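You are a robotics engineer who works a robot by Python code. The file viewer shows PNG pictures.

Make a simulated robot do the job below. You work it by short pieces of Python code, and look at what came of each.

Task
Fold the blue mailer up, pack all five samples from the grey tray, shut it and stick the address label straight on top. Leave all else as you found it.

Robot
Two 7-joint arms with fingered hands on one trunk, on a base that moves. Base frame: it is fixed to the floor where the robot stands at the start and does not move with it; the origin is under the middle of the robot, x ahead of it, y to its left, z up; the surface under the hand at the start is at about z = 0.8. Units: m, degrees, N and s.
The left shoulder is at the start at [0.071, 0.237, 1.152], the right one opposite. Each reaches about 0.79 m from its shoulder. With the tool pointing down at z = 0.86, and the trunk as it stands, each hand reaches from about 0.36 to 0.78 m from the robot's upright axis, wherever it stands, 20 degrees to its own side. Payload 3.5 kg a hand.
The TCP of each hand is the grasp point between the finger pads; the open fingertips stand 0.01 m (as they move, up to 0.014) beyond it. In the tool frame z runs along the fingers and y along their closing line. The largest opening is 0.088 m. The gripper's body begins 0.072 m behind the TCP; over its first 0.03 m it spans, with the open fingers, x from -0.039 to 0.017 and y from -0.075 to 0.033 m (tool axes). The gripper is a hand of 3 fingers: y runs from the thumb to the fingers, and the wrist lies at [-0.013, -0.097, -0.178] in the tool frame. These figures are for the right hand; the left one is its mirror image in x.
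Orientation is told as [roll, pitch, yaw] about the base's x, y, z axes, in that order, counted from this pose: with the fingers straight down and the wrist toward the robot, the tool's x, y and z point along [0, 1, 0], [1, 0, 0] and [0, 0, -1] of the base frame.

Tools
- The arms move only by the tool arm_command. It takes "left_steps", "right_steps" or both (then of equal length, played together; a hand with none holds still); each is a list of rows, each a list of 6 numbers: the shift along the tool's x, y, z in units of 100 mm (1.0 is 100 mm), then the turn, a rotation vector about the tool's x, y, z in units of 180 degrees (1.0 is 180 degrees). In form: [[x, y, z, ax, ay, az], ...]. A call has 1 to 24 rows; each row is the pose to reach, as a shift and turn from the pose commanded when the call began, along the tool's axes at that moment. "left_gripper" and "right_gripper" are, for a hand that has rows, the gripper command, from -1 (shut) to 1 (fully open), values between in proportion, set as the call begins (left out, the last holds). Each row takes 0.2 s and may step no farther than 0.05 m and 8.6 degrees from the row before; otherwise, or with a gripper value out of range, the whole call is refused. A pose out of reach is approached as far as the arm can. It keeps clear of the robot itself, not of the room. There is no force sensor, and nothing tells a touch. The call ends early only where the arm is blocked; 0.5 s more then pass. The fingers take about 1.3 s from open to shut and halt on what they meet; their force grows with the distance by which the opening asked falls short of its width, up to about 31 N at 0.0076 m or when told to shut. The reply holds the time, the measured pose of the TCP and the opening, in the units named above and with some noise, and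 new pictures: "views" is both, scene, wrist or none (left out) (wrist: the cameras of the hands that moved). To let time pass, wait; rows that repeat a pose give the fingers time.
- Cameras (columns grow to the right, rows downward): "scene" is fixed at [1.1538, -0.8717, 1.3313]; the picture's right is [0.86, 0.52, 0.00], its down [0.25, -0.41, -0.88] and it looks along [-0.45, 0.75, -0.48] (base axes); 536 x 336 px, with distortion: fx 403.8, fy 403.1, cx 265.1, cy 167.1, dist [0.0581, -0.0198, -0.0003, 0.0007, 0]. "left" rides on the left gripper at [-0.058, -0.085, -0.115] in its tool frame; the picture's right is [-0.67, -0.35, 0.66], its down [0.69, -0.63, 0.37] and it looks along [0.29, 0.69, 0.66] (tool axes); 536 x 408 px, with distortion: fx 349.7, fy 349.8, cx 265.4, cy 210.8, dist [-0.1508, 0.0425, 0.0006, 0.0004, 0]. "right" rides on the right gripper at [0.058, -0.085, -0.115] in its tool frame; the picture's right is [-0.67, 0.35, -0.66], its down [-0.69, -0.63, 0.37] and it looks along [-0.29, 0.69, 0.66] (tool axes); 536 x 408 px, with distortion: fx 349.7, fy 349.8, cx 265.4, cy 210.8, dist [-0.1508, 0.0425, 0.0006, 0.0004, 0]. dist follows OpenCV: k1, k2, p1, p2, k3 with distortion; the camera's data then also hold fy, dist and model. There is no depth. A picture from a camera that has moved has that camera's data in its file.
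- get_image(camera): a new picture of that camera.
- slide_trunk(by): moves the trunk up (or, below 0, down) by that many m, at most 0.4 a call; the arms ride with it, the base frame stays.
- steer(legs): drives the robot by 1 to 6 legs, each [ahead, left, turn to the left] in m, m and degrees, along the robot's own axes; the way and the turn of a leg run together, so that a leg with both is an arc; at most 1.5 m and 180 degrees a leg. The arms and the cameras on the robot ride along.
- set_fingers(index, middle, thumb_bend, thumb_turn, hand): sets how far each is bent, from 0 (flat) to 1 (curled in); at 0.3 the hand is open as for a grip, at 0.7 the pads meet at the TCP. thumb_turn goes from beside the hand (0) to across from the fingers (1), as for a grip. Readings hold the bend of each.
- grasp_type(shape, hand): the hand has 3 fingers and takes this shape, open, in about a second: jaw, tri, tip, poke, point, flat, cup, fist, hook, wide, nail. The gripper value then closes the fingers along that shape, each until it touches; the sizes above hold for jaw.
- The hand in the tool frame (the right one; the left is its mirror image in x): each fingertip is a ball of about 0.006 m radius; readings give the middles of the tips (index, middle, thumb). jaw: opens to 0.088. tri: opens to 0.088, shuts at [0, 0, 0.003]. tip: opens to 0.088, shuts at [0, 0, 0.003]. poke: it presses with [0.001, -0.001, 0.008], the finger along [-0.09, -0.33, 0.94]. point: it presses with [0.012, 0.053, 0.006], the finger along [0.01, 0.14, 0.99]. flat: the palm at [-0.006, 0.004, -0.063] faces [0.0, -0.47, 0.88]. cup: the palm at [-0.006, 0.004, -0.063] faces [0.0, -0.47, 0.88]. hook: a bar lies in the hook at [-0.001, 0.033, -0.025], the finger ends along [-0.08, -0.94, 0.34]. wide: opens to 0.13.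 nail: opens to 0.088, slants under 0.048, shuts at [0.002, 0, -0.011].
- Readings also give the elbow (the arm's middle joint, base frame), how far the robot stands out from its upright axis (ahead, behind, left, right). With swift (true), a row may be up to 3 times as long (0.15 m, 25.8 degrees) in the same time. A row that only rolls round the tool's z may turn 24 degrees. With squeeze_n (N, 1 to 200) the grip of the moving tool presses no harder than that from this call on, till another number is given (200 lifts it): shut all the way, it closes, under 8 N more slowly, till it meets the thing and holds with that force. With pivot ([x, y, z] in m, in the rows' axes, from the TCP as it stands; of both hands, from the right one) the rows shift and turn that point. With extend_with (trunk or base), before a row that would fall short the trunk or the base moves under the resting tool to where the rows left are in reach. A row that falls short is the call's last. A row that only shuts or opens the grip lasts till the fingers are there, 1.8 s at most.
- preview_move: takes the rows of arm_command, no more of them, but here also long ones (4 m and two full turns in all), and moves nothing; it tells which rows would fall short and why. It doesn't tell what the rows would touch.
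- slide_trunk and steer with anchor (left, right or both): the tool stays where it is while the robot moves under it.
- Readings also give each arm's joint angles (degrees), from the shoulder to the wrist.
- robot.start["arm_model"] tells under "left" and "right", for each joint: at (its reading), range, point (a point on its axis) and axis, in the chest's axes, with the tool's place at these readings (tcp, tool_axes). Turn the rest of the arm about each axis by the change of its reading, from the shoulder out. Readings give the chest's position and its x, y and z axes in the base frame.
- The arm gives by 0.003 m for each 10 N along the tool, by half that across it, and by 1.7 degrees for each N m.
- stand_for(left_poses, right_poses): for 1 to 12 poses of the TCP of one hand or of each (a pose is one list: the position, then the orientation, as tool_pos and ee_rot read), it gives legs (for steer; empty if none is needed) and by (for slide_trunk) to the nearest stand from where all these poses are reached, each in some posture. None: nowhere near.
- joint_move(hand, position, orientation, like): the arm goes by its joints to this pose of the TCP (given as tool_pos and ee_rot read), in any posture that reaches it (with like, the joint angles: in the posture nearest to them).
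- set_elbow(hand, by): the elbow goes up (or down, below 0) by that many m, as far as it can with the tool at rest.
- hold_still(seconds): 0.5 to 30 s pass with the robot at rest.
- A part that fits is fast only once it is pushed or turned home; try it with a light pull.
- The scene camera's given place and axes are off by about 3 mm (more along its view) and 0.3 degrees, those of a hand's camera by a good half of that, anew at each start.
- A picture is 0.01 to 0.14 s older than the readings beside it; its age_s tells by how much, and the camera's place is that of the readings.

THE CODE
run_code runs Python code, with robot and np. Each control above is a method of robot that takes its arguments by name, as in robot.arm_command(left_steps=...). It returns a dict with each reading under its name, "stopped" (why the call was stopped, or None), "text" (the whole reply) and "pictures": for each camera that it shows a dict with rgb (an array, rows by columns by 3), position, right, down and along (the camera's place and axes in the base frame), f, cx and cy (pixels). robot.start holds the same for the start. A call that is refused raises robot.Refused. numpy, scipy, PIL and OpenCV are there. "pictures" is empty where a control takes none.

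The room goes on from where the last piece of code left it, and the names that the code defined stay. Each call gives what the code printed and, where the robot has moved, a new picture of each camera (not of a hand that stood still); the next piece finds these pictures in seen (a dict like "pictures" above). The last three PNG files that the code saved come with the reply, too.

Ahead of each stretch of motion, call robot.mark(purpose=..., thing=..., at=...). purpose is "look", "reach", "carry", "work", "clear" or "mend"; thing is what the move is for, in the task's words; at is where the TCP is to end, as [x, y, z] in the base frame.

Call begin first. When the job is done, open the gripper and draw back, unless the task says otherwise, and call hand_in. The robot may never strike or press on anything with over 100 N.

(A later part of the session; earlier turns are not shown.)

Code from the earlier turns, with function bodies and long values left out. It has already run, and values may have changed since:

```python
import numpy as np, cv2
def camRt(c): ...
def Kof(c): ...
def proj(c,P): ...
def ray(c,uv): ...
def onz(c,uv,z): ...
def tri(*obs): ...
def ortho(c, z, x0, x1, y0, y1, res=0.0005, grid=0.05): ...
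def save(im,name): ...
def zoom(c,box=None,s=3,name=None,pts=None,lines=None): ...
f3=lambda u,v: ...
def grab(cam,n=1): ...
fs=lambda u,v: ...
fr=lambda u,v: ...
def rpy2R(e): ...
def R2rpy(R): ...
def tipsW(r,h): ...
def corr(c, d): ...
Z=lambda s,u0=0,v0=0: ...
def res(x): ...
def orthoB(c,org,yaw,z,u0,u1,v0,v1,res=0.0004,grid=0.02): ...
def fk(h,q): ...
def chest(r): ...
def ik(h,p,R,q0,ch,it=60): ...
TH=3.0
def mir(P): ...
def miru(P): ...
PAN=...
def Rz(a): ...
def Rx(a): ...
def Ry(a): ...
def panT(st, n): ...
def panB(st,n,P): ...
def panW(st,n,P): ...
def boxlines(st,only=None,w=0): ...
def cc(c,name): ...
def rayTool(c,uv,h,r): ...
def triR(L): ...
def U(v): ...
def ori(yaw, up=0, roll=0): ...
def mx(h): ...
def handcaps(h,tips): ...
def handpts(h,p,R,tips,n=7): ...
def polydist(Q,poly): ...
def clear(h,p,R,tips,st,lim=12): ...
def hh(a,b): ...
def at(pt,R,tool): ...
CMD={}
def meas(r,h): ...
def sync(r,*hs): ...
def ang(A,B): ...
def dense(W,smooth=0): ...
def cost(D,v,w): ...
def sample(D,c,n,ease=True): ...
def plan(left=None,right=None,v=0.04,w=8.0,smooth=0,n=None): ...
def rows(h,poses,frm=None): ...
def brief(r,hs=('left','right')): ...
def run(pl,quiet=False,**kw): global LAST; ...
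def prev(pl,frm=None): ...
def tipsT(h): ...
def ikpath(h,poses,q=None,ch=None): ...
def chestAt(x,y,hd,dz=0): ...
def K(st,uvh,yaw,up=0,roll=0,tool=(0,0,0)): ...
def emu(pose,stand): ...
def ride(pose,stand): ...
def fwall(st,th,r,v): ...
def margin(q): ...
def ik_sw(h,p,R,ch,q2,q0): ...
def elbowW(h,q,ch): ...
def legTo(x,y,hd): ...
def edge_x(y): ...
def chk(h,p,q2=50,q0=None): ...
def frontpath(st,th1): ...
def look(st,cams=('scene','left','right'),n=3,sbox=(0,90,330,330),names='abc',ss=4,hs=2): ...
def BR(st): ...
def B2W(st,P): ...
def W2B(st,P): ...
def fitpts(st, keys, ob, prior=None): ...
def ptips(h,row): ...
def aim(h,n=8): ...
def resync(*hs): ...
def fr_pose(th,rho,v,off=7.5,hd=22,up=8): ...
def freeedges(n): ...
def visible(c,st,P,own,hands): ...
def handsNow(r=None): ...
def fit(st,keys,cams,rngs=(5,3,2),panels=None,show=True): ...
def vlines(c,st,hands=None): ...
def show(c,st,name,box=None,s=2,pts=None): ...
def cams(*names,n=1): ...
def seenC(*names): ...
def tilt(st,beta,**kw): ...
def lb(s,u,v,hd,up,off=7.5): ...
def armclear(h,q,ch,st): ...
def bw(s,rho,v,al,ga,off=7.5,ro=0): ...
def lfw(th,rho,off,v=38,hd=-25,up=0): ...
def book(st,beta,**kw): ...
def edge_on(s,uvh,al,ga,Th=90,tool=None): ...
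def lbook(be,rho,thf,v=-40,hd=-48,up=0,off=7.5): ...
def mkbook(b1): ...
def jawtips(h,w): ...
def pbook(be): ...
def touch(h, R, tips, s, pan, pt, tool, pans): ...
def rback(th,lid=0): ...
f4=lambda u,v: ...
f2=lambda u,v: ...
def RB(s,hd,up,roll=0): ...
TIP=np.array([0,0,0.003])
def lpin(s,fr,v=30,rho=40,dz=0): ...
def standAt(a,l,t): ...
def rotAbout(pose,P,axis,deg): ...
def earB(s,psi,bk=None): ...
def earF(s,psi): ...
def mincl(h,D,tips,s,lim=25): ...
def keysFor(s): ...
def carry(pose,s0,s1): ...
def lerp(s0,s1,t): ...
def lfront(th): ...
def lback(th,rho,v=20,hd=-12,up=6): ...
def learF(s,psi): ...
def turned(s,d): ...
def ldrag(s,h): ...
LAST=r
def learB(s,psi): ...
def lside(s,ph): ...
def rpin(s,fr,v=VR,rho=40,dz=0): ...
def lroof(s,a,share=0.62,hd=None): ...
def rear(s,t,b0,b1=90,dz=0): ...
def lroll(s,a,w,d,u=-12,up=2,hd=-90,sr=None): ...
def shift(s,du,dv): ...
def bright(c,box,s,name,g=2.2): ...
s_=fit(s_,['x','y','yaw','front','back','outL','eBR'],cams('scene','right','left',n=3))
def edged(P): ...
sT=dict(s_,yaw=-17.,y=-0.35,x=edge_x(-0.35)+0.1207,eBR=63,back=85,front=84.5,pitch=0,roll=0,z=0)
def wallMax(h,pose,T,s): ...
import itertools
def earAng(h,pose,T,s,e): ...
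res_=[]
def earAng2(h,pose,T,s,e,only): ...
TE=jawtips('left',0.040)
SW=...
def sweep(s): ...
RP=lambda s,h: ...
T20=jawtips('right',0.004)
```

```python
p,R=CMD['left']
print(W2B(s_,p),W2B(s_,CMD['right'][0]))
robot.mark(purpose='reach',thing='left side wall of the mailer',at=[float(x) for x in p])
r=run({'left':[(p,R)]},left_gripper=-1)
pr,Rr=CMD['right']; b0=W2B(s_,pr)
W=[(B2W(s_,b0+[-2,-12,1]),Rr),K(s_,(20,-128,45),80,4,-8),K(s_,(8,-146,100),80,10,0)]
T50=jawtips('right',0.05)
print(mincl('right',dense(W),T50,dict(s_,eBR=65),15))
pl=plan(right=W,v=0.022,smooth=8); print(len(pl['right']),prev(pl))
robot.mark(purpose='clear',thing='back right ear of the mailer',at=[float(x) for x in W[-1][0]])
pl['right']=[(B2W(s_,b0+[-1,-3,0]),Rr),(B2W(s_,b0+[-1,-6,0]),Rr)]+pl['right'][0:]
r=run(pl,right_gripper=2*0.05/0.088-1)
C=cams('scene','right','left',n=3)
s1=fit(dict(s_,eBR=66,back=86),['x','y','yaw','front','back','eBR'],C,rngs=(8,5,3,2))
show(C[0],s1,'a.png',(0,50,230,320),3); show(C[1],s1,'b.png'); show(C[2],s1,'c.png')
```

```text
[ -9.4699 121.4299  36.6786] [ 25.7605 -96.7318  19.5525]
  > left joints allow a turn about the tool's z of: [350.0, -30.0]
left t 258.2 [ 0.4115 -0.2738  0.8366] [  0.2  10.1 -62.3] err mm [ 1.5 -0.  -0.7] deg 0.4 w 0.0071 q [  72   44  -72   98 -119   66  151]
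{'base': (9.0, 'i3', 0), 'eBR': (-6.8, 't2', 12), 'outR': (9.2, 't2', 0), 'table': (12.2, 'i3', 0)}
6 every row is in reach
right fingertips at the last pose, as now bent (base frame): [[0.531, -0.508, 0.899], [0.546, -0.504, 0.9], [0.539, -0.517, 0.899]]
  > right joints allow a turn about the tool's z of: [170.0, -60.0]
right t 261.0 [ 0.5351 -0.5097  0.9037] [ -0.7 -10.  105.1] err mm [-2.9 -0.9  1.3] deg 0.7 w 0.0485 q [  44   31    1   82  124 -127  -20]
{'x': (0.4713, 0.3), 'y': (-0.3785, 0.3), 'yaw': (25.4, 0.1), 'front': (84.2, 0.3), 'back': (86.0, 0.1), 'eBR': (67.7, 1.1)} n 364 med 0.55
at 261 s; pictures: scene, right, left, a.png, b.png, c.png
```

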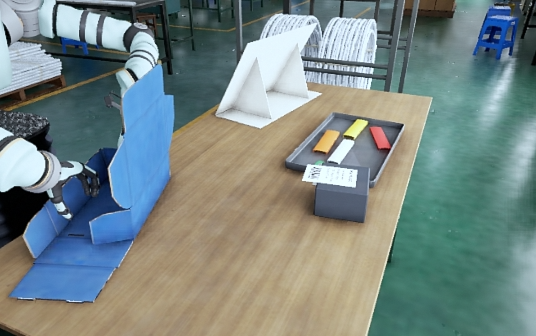

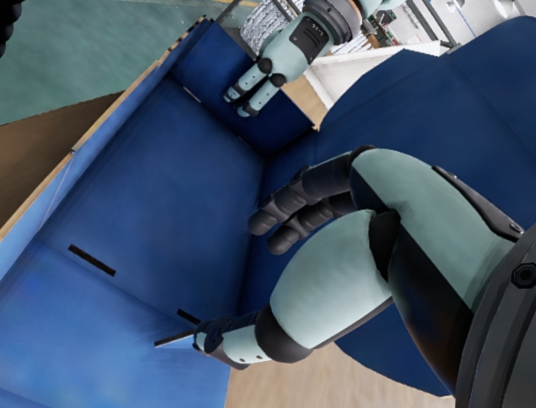

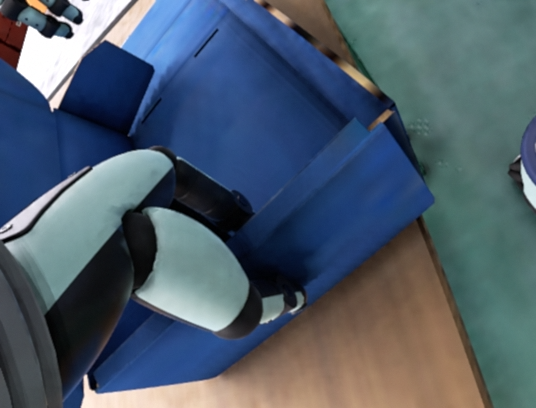

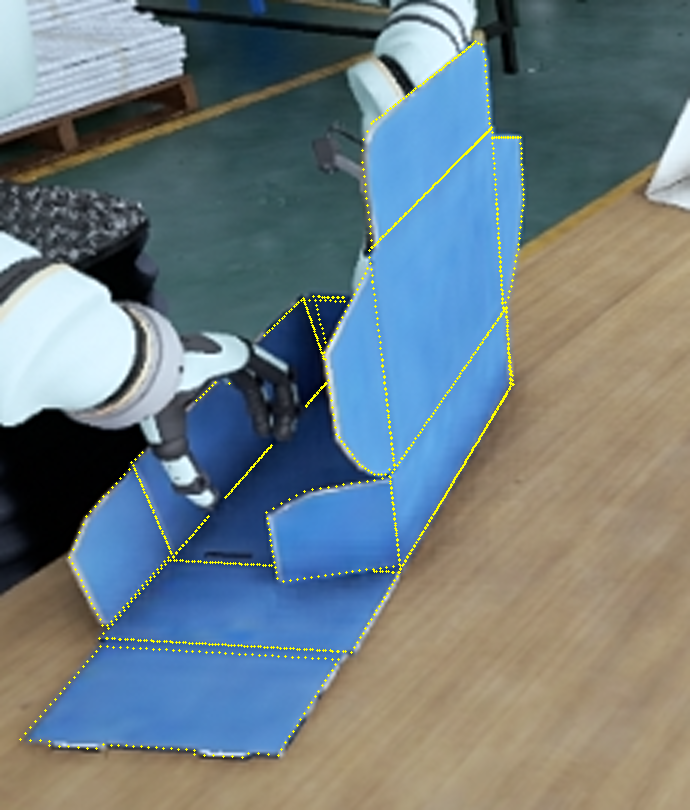

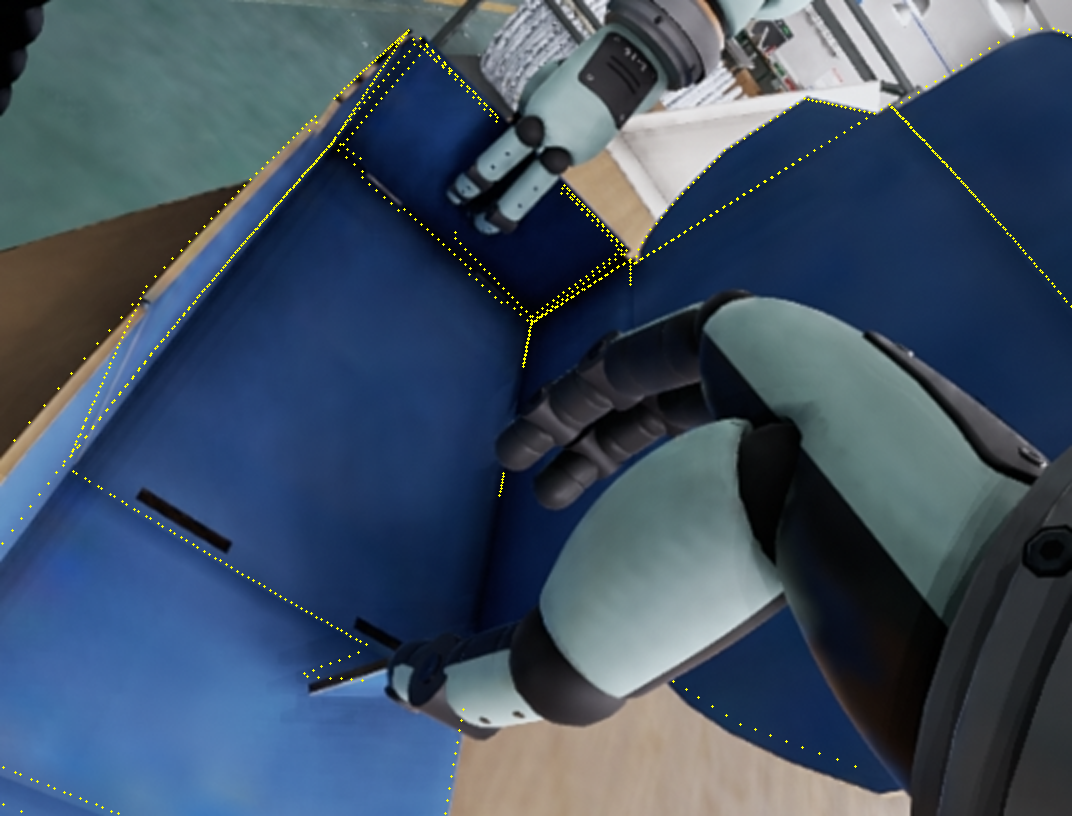

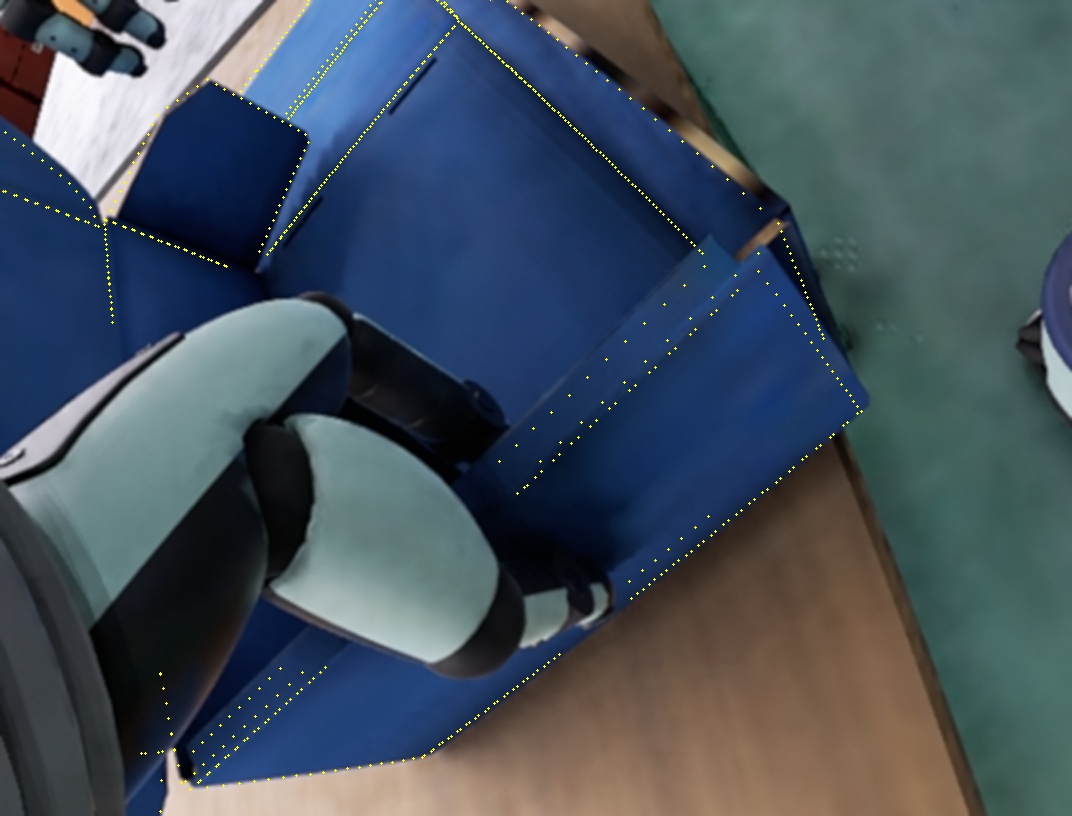

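```python
s_=dict(s1)
cr=cams('right',n=8)[0]
bright(cr,(160,60,280,170),9,'a.png')
bright(cr,(150,5,330,170),6,'b.png',g=1.6)
for u in(-55,-28,28,55): print(u,proj(cr,B2W(s_,[(u,117,1.5),(u,117,4.5)])).round(1).tolist())
print(W2B(s_,cr['position']))
```

```text
-55 [[181.6, 87.2], [183.2, 85.4]]
-28 [[200.0, 103.6], [201.6, 101.9]]
28 [[235.7, 135.8], [237.4, 134.4]]
55 [[251.8, 150.4], [253.6, 149.0]]
[ -73.0164 -242.2847  201.2637]
at 261 s; pictures: a.png, b.png
```

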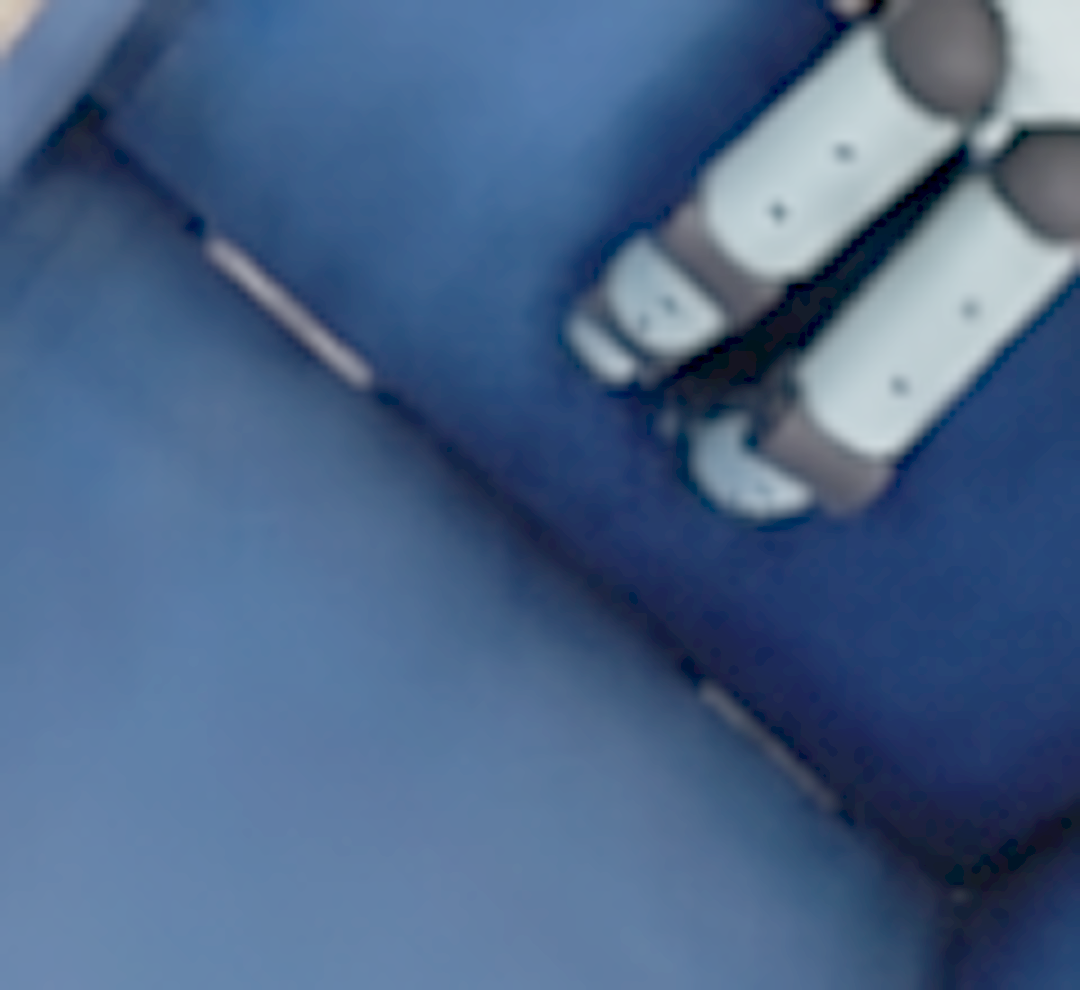

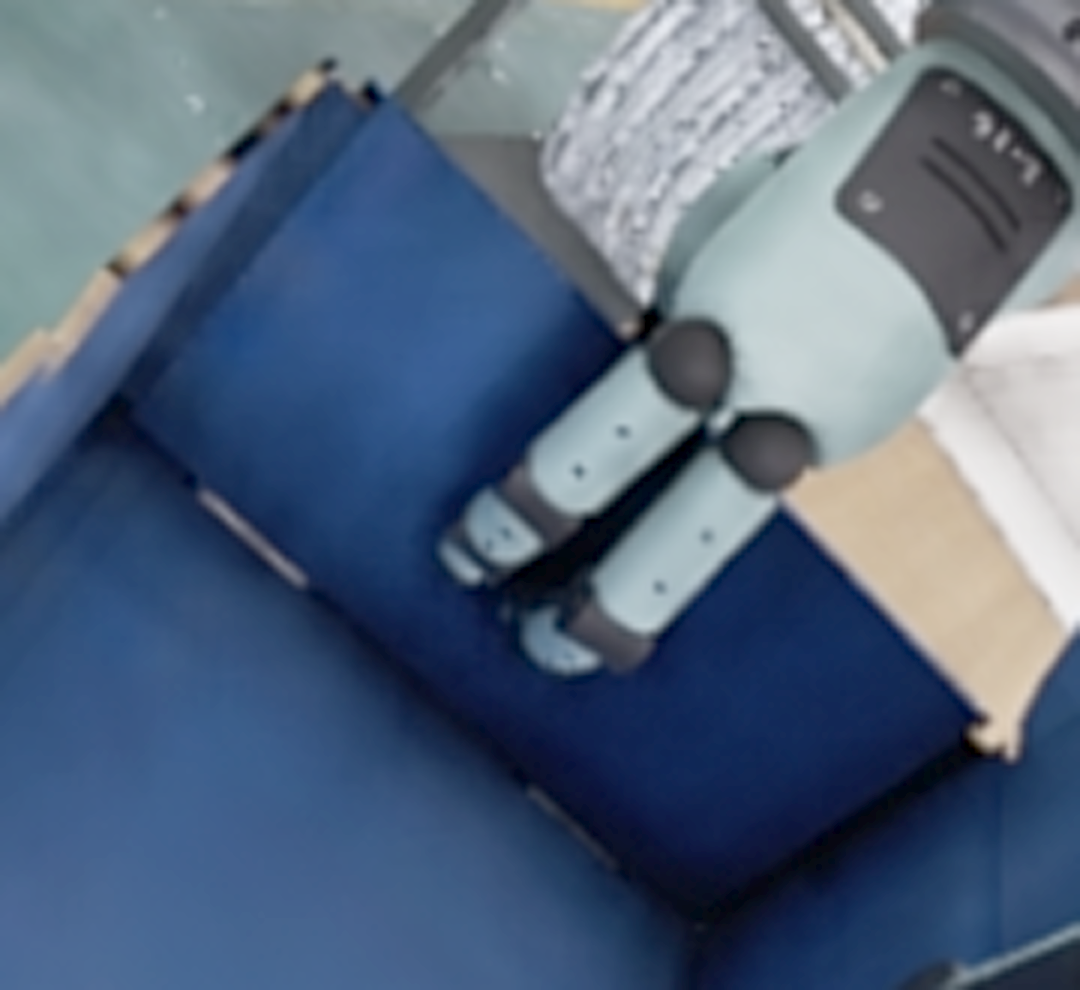

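```python
sT=dict(s_,yaw=-17.,y=-0.35,x=edge_x(-0.35)+0.1207,pitch=0,roll=0,z=0)
ts=np.linspace(0,1,13)[1:]
PL=[carry(CMD['left'],s_,lerp(s_,sT,t)) for t in ts]
PL=[(p+[0,0,0.001],R) for p,R in PL]
RP=lambda s,h:K(s,(42,-250,h),80,10,0,TIP)
Wr=[K(s_,(-10,-215,104),70,10,0),K(lerp(s_,sT,0.6),(0,-250,90),74,10,0),K(sT,(36,-252,45),80,10,0,TIP),RP(sT,22)]
pl=plan(left=PL,right=Wr,v=0.03,w=5,smooth=10); n=len(pl['left']); print(n,prev(pl))
for (a,b) in zip(pl['left'],pl['right']):
    t=ang(CMD['left'][1],a[1])/(s_['yaw']-sT['yaw']); s=lerp(s_,sT,t)
    print(round(t,2),b[0].round(3),(b[0]+b[1]@[-.013,-.097,-.178]).round(3),clear('right',*b,jawtips('right',0.03),s,30))
```

```text
11 every row is in reach
left fingertips at the last pose, as now bent (base frame): [[0.505, -0.234, 0.835], [0.52, -0.239, 0.835], [0.514, -0.22, 0.838]]
right fingertips at the last pose, as now bent (base frame): [[0.46, -0.572, 0.828], [0.473, -0.579, 0.828], [0.436, -0.63, 0.818]]
0.06 [ 0.542 -0.525  0.903] [ 0.582 -0.645  1.062] {'eBR': (25.4, 'm3')}
0.16 [ 0.548 -0.552  0.905] [ 0.58  -0.675  1.064] {}
0.26 [ 0.547 -0.575  0.905] [ 0.57  -0.7    1.064] {}
0.36 [ 0.534 -0.586  0.903] [ 0.547 -0.712  1.061] {}
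0.46 [ 0.518 -0.593  0.9  ] [ 0.52  -0.72   1.058] {}
0.56 [ 0.502 -0.6    0.897] [ 0.494 -0.727  1.055] {}
0.66 [ 0.486 -0.607  0.892] [ 0.468 -0.733  1.051] {}
0.76 [ 0.471 -0.609  0.882] [ 0.442 -0.732  1.04 ] {}
0.86 [ 0.456 -0.605  0.864] [ 0.418 -0.726  1.023] {}
0.96 [ 0.448 -0.602  0.839] [ 0.402 -0.72   0.997] {'inR': (21.9, 't2'), 'table': (24.9, 't2')}
1.0 [ 0.451 -0.602  0.827] [ 0.405 -0.72   0.985] {'strR': (25.2, 'i3'), 'inR': (9.9, 't2'), 'table': (12.9, 't2')}
at 261 s; pictures: scene
```

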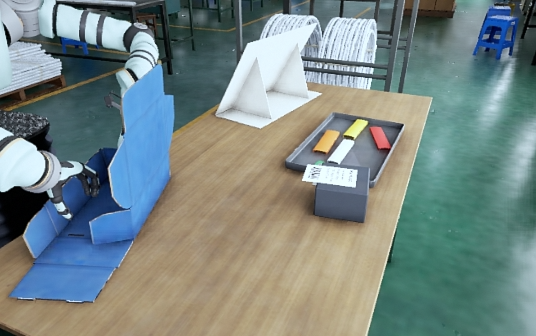

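```python
RP=lambda s,h:K(s,(44,-256,h),84,6,0,TIP)
T10=jawtips('right',0.008)
print([hh(('left',*pose,TE),('right',*RP(sT,7.5),T10)) for pose in sweep(sT)])
Wr=[K(s_,(-10,-215,104),70,10,0),K(lerp(s_,sT,0.6),(0,-250,90),76,10,0),K(sT,(38,-256,45),83,7,0,TIP),RP(sT,20)]
pl=plan(left=PL,right=Wr,v=0.03,w=5,smooth=10)
robot.mark(purpose='carry',thing='blue mailer',at=[float(x) for x in PL[-1][0]])
r=run(pl,right_gripper=2*0.008/0.088-1)
C=cams('scene','right','left',n=3)
s1=fit(sT,['x','y','yaw','front','back','eBR'],C,rngs=(8,5,3,2))
show(C[0],s1,'a.png',(0,30,260,320),3); show(C[1],s1,'b.png'); show(C[2],s1,'c.png')
```

```text
[(78, 'i1', 'i1'), (59, 'i1', 'i1'), (40, 'i1', 'i1'), (31, 'i1', 'i1'), (37, 'i2', 'i1'), (61, 'i2', 'i1'), (82, 'i1', 'm1'), (92, 'i1', 'm1')]
  > left joints allow a turn about the tool's z of: [10.0, -80.0]
  > right joints allow a turn about the tool's z of: [80.0, -240.0]
left t 264.0 [ 0.5106 -0.2319  0.8363] [   0.     9.7 -104.3] err mm [ 1.2 -0.6 -2. ] deg 0.9 w 0.0041 q [ 84  23 -77  41 -92  92  61]
right t 264.0 [ 0.4504 -0.6064  0.8232] [-0.5 -6.6 67. ] err mm [-0.8  1.6 -1.6] deg 0.8 w 0.0078 q [   8   22   17  116   94 -110   -8]
{'x': (0.4842, 0.5), 'y': (-0.3459, 0.8), 'yaw': (-15.5, 0.2), 'front': (85.7, 0.8), 'back': (81.2, 0.3), 'eBR': (62.5, 1.4)} n 145 med 0.72
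at 264 s; pictures: scene, right, left, a.png, b.png, c.png
```

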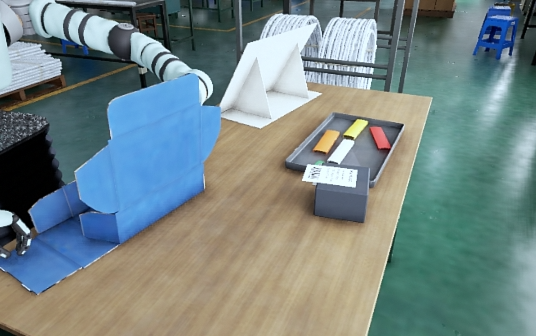

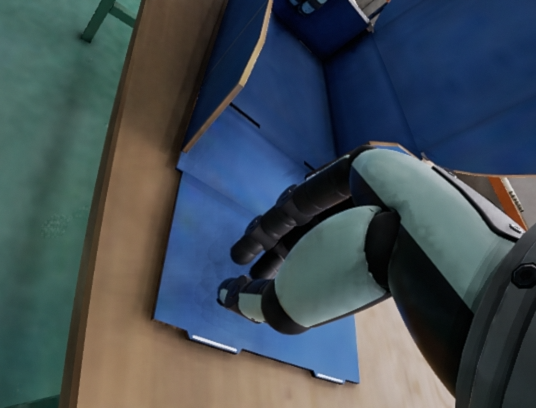

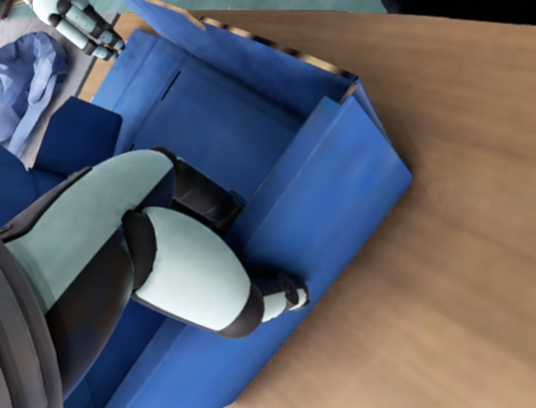

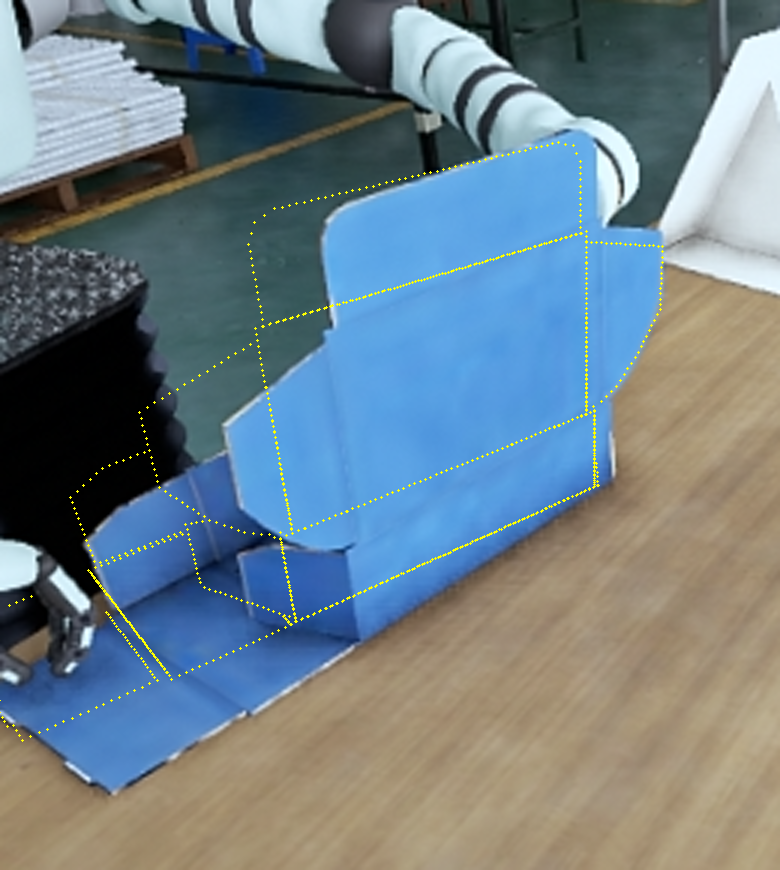

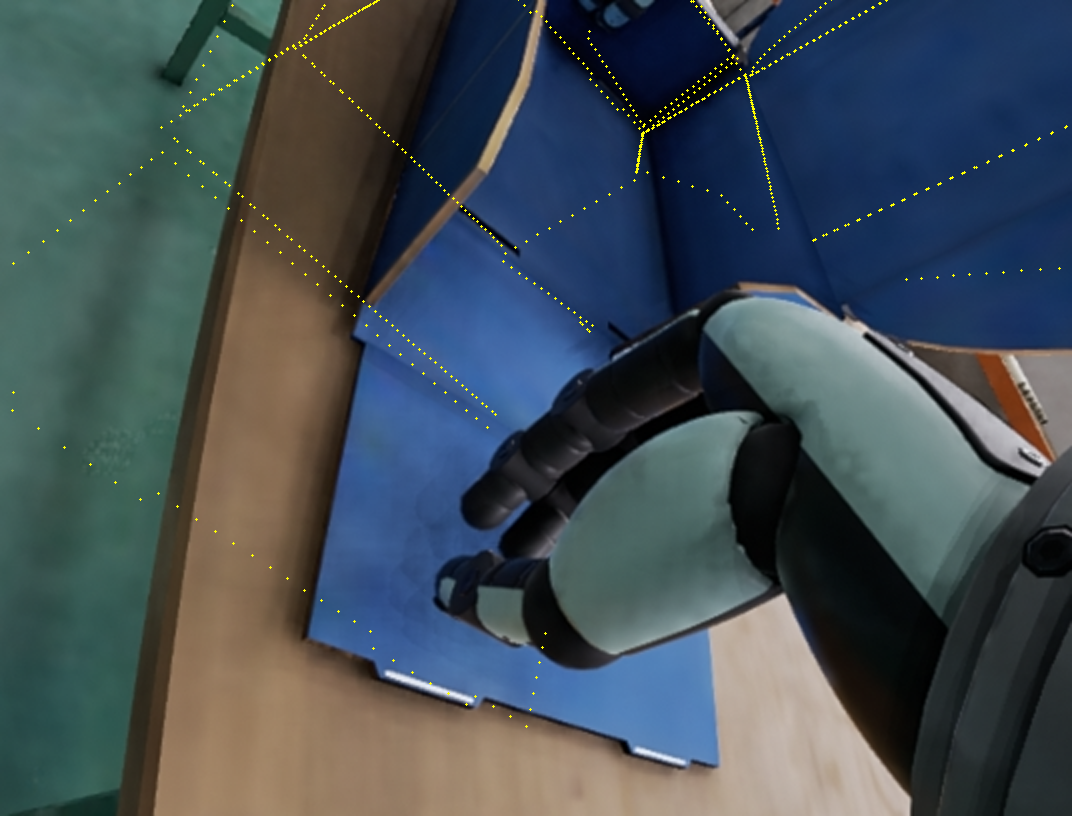

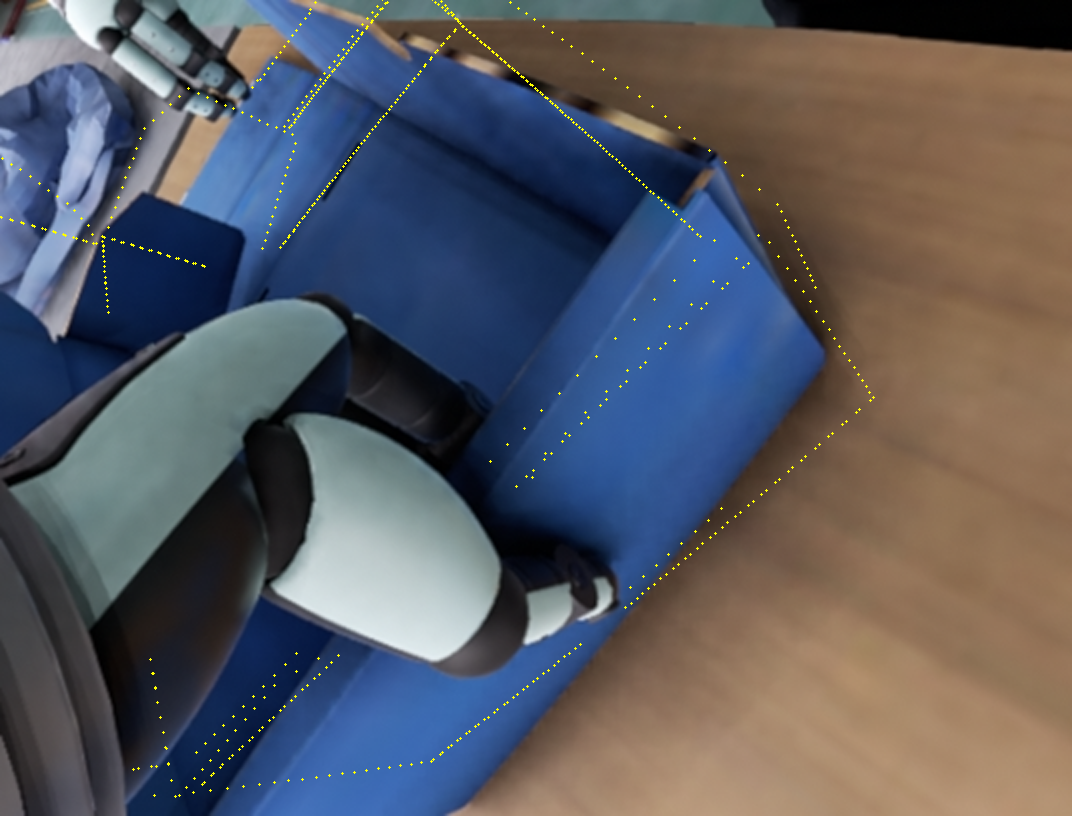

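```python
hold=meas(LAST,'left')[0]
g=turned(sT,17); g.update(front=84.5,back=86,eBR=66)
s1=fitpts(g,['x','y','yaw'],[(C[1],'inR',(-74,-284,0),(154,319)),(C[1],'inR',(74,-284,0),(359,383)),(C[0],'inR',(74,-284,0),(37,294)),(C[0],'base',(79,-125.5,0),(119,243)),(C[2],'base',(-79,125.5,0),(410,177))])
s1=fit(s1,['x','y','yaw','front','back','eBR','outL'],C,rngs=(5,3,2))
show(C[0],s1,'a.png',(0,30,260,320),3); show(C[1],s1,'b.png'); show(C[2],s1,'c.png')
print(W2B(s1,meas(LAST,'left')[0]),W2B(s1,meas(LAST,'right')[0]),tipsT('left'))
```

```text
{'x': 0.5097, 'y': -0.352, 'yaw': -3.4} rms px 1.73
{'x': (0.5102, 0.4), 'y': (-0.3502, 0.4), 'yaw': (-4.2, 0.1), 'front': (84.7, 0.4), 'back': (84.6, 0.2), 'eBR': (64.9, 1.0), 'outL': (95.0, 2.0)} n 316 med 0.45
[ -8.1737 118.0359  34.5   ] [ -41.0356 -259.8456   21.4   ] [[-0.0042  0.0057  0.0035]
 [ 0.0092  0.0038  0.0013]
 [-0.0009 -0.0103  0.0022]]
at 264 s; pictures: a.png, b.png, c.png
```

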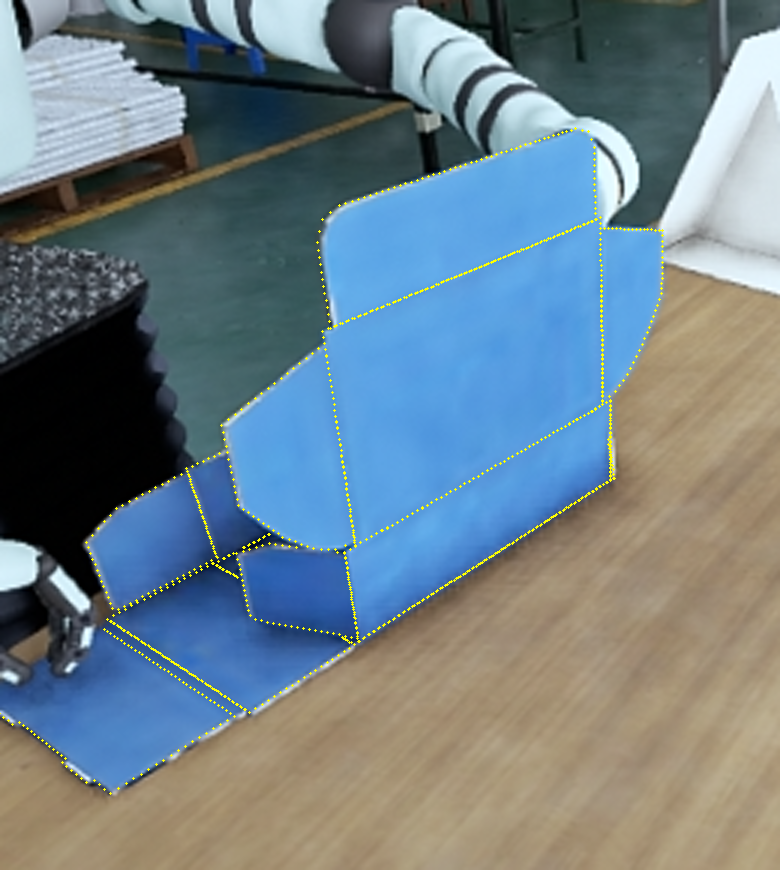

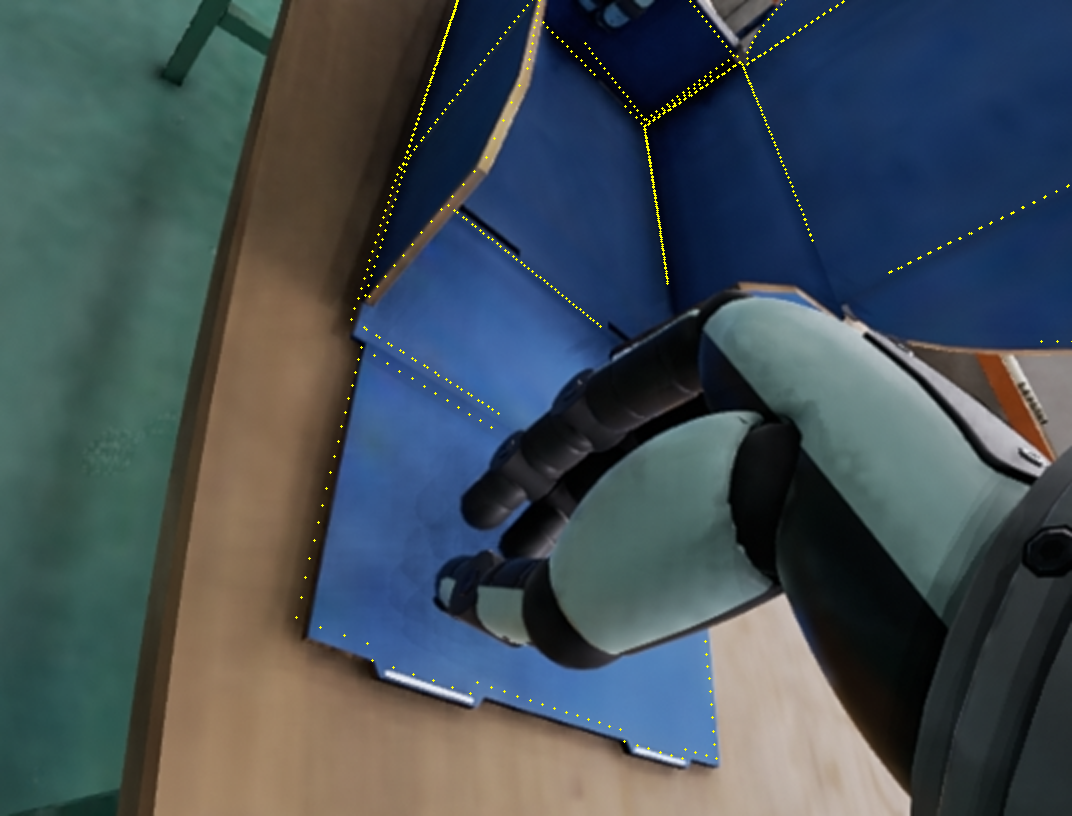

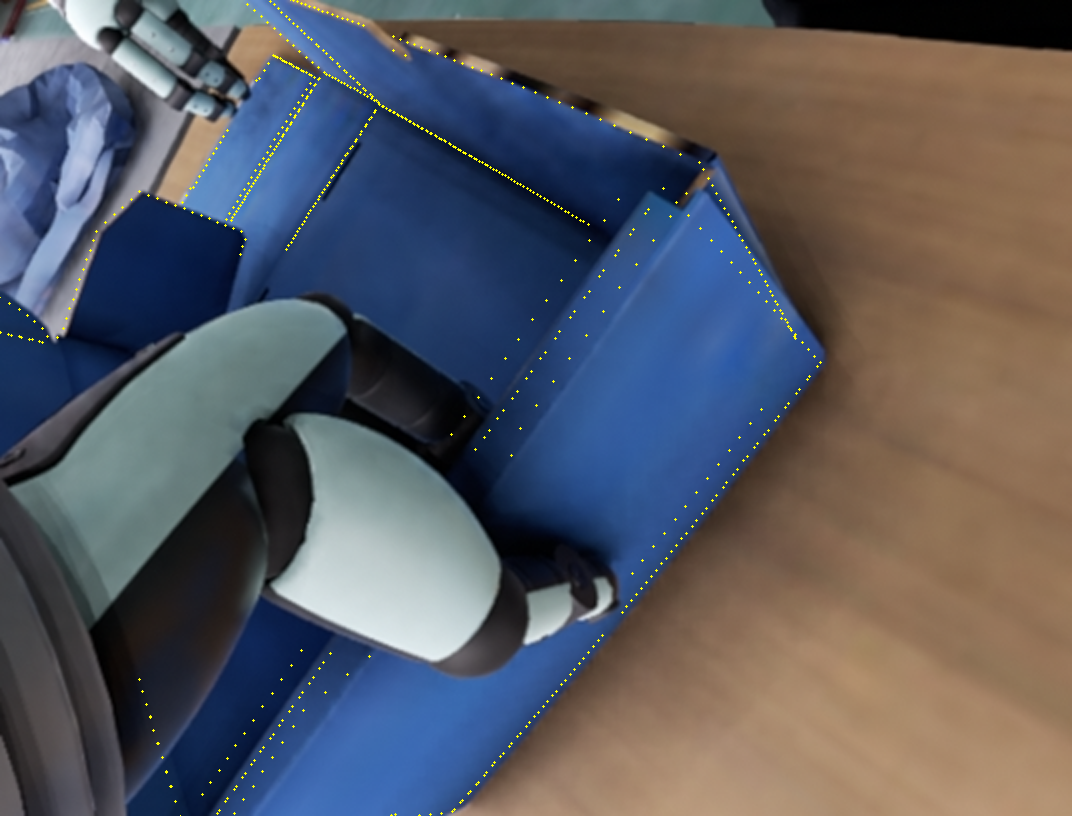

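```python
s_=dict(s1,outL=90.5)
sT=turned(s_,-13.5)
print('edge d',edged(B2W(sT,[(-48,-264,0),(-79,-125,0),(-25,-114,0),(44,-256,0),(44,-270,0)])).round())
W=[K(s_,(30,-257,20),84,5,0,TIP),RP(s_,14),RP(s_,4.5)]
robot.mark(purpose='reach',thing='right flap of the mailer',at=[float(x) for x in W[-1][0]])
r=run(plan(right=W,v=0.03,smooth=4))
W=[RP(turned(s_,-13.5*t),4.5) for t in(0.25,0.5,0.75,1)]
robot.mark(purpose='carry',thing='blue mailer',at=[float(x) for x in W[-1][0]])
r=run(plan(right=W,v=0.022))
C=cams('scene','right','left',n=3)
s1=fit(sT,['x','y','yaw','front','back','eBR'],C,rngs=(8,5,3,2))
show(C[0],s1,'a.png',(0,30,260,320),3); show(C[1],s1,'b.png'); show(C[2],s1,'c.png')
print('edge d',edged(B2W(s1,[(-48,-264,0),(-79,-125,0),(-25,-114,0),(44,-256,0)])).round(),W2B(s1,meas(LAST,'right')[0]))
```

```text
edge d [-31.  -4.  50.  57.  51.]
  > right joints allow a turn about the tool's z of: [120.0, -200.0]
right t 265.5 [ 0.5352 -0.6084  0.8134] [-0.4 -6.4 79.9] err mm [-0.2  0.6  4.1] deg 0.6 w 0.0085 q [  26   27   15   88  101 -115  -24]
  > right joints allow a turn about the tool's z of: [70.0, -240.0]
right t 267.0 [ 0.4479 -0.6046  0.8124] [-0.9 -6.7 66.4] err mm [ 1.2 -0.2  3.1] deg 1.1 w 0.0084 q [   8   21   16  116   92 -109  -10]
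{'x': (0.4903, 0.4), 'y': (-0.349, 0.3), 'yaw': (-14.7, 0.1), 'front': (83.4, 0.4), 'back': (85.0, 0.2), 'eBR': (64.1, 0.9)} n 296 med 0.48
edge d [-12.   8.  63.  77.] [  24.0604 -257.9514   10.6   ]
at 267 s; pictures: scene, right, a.png, b.png, c.png
```

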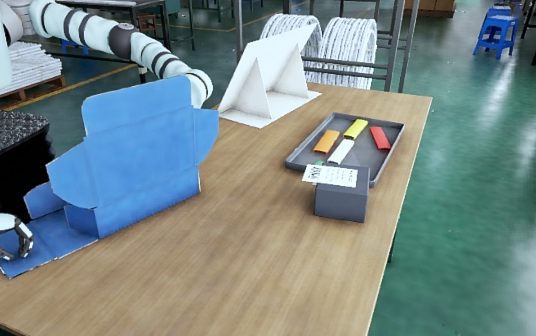

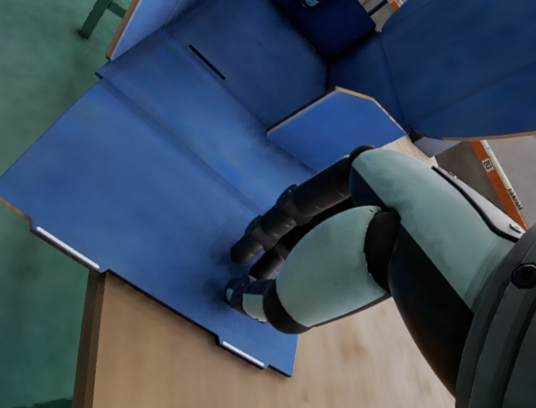

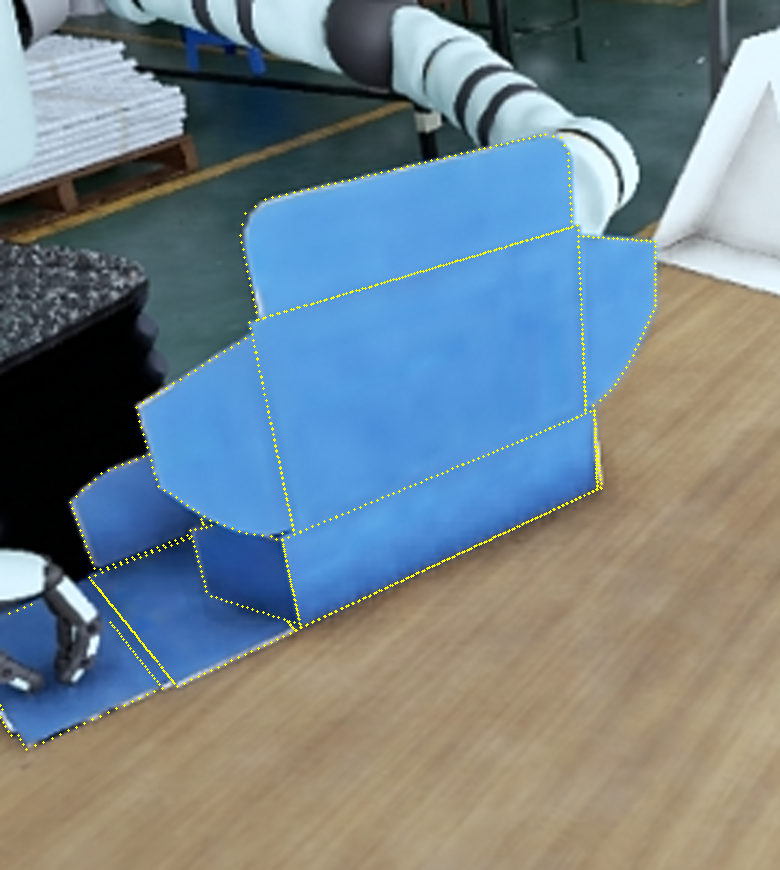

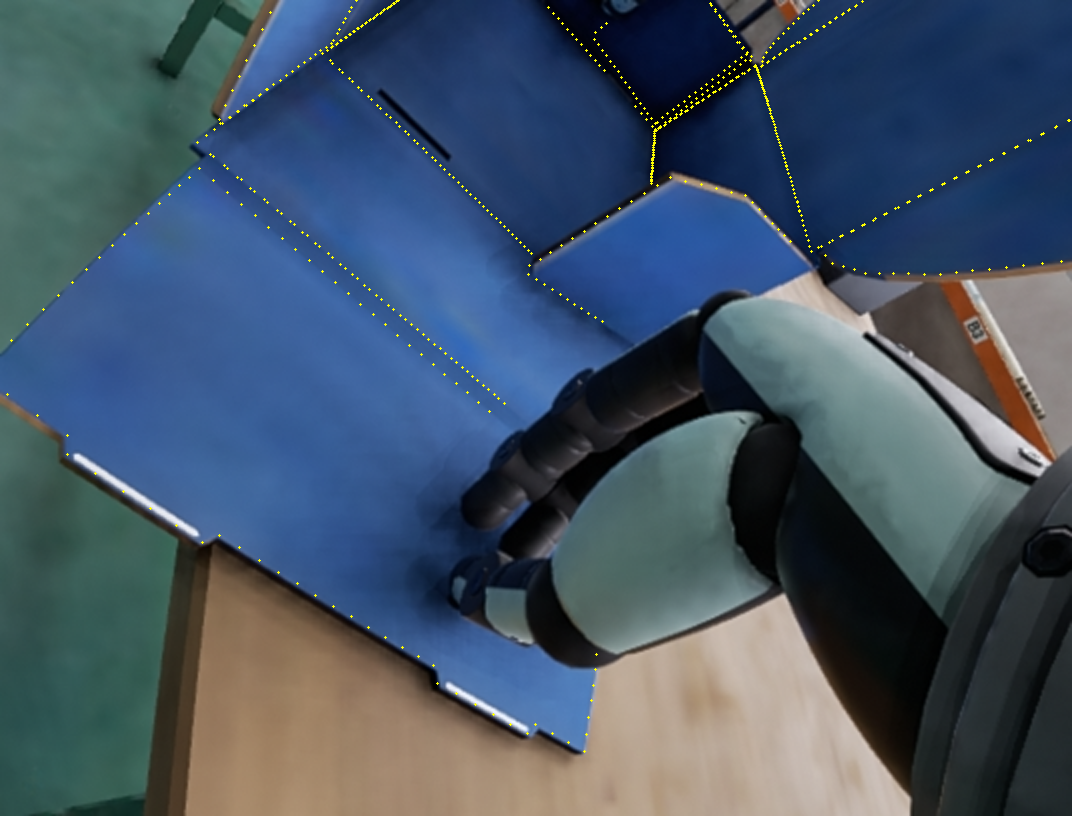

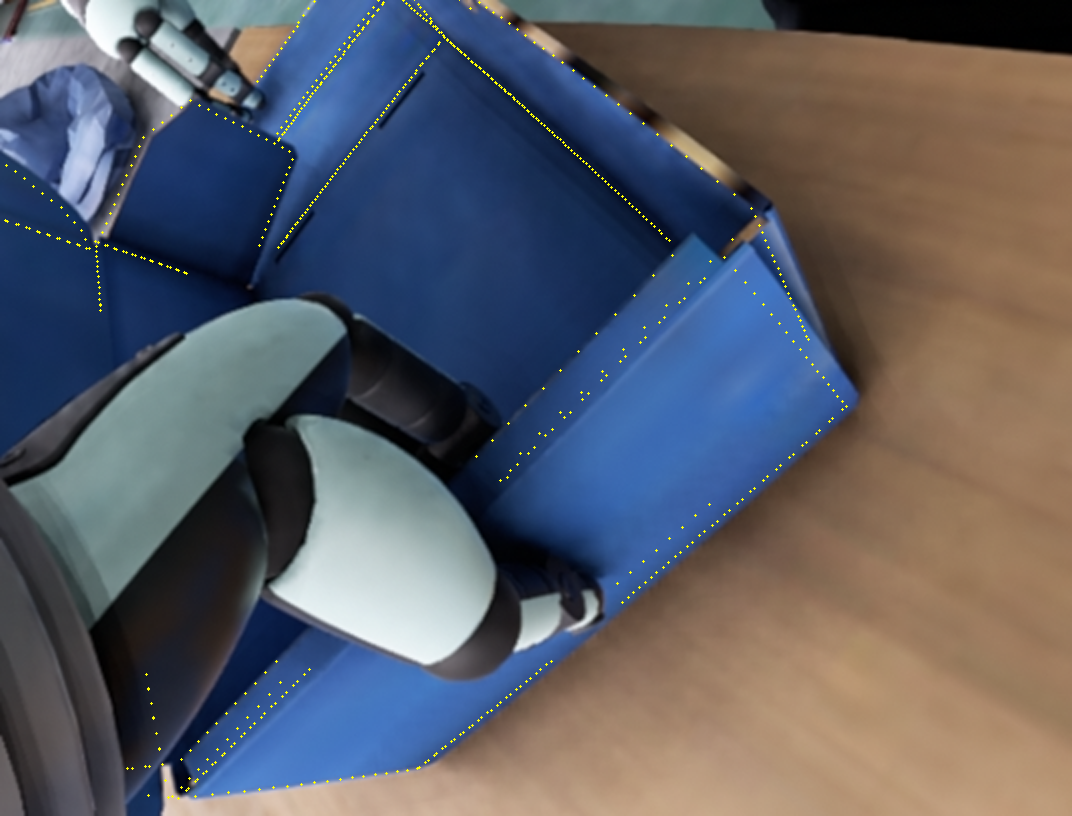

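```python
s_=dict(s1)
s2=turned(s_,-2.6)
W=[K(s_,(23,-258,4.0),82,2,0,TIP),K(s2,(23,-258,3.0),82,-1,0,TIP)]
robot.mark(purpose='carry',thing='blue mailer',at=[float(x) for x in W[-1][0]])
r=run(plan(right=W,n=3))
C=cams('scene','right','left',n=3)
s_=fit(s2,['x','y','yaw','front','back','eBR'],C,rngs=(6,3,2))
print('edge d',edged(B2W(s_,[(-48,-264,0),(-79,-125,0),(-25,-114,0),(44,-256,0)])).round(),W2B(s_,meas(LAST,'right')[0]),tipsT('right'))
pL,RL=CMD['left']; b0=W2B(s_,meas(LAST,'left')[0]); print(b0)
SWp=sweep(s_)
W=[(pL+[0,0,0.02],RL),(pL+[0,0,0.062],RL),K(s_,(-35,60,112),-62,0,0),K(s_,(-70,-90,112),-25,6,4),(SWp[0][0]+[0,0,0.066],SWp[0][1]),SWp[0]]
pl=plan(left=W,v=0.045,w=8,smooth=12); print(len(pl['left']),prev(pl))
print(mincl('left',pl['left'],TE,s_,20))
print([hh(('left',*p_,TE),('right',*meas(LAST,'right'),tipsT('right')))[0] for p_ in pl['left'][-6:]+SWp])
for (q,e) in ikpath('left',pl['left']+SWp)[::3]: print(q.round(),round(e,4),elbowW('left',q).round(3) if False else '')
```

```text
> right joints allow a turn about the tool's z of: [80.0, -250.0]
right t 268.2 [ 0.4304 -0.5979  0.8127] [-0.4  0.2 64.6] err mm [0.3 3.2 4.9] deg 0.9 w 0.0084 q [   8   23   12  120   88 -113    0]
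{'x': (0.4839, 0.3), 'y': (-0.3488, 0.3), 'yaw': (-17.5, 0.1), 'front': (82.0, 0.5), 'back': (85.1, 0.2), 'eBR': (64.0, 0.8)} n 282 med 0.5
edge d [-29.  -2.  52.  59.] [  23.8848 -253.6471   10.9   ] [[ 0.0051  0.0102  0.003 ]
 [-0.0088  0.0101  0.0033]
 [ 0.0018 -0.0115  0.0025]]
[-11.7418 120.1351  34.1   ]
14 left hand would fall short: row 12 (row 12: the arm would meet the robot's body; short by 0.009 m and 2.0 degrees; another posture of the arm reaches the last pose; with extend_with the robot looks for a place from which the rows are in reach)
left fingertips at the last pose, as now bent (base frame): [[0.363, -0.5, 0.834], [0.371, -0.487, 0.837], [0.353, -0.487, 0.834]]
{'eFL': (11.8, 't2', 0), 'outL': (10.8, 't2', 0), 'strL': (12.2, 't2', 0), 'inL': (15.4, 'm3', 0), 'front': (18.8, 't2', 10), 'eFR': (6.3, 't1', 13)}
[142, 118, 92, 68, 57, 57, 57, 38, 20, 15, 29, 52, 74, 84]
[ 87.  25. -77.  44. -93.  93.  62.] 0.0 
[ 82.  37. -68.  71. -92.  79.  99.] 0.0 
[  75.   40.  -64.   99. -117.   63.  153.] 0.0001 
[  57.   20.  -52.  115. -162.   94.  170.] 0.0677 
[  52.   11.  -63.  117. -162.   98.  170.] 0.2303 
[  50.    8.  -62.  110. -162.   90.  170.] 0.2019 
[  53.    4.  -57.   94. -162.   80.  170.] 0.1389 
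[  43.    5.  -48.   97. -162.   80.  170.] 0.1599
at 268 s; pictures: scene, right
```

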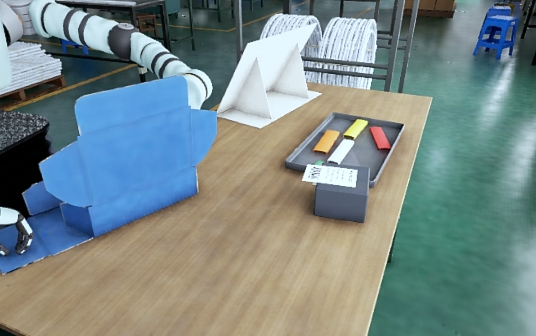

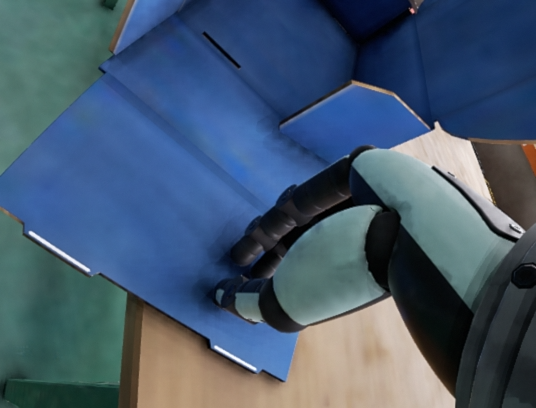

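```python
ch=chest(LAST)
def fkW(h,q,ch=None):
    ch=ch or chest(LAST); p,R,pts,axs=fk(h,q); return ch[0]+ch[1]@p,ch[1]@R,pts@ch[1].T+ch[0]
p,R,pts,axs=fk('left',LAST['left_joint angles']); print('q7 axis in tool',R.T@axs[6])
Eend=(SWp[0][0]+[0,0,0.075],SWp[0][1])
for q0 in([40,10,-30,90,0,-60,0],[60,30,-60,100,30,-90,40],[50,20,-70,100,30,-90,40]):
    qE,e=ik('left',*Eend,q0,ch); print(qE.round(),e,fkW('left',qE)[2][3].round(3))
```

```text
q7 axis in tool [-0.     -0.6018 -0.7986]
[  32.  -16.  -49.  111.   26. -118.   54.] 0.0001815673862421567 [ 0.103 -0.281  0.888]
[  49.   -4.  -56.  112.   44. -121.   77.] 1.705546716030252e-05 [ 0.172 -0.217  0.921]
[  46.   -6.  -55.  111.   41. -121.   73.] 2.195771330812049e-05 [ 0.161 -0.226  0.913]
at 268 s; pictures: none, as the robot has not moved
```

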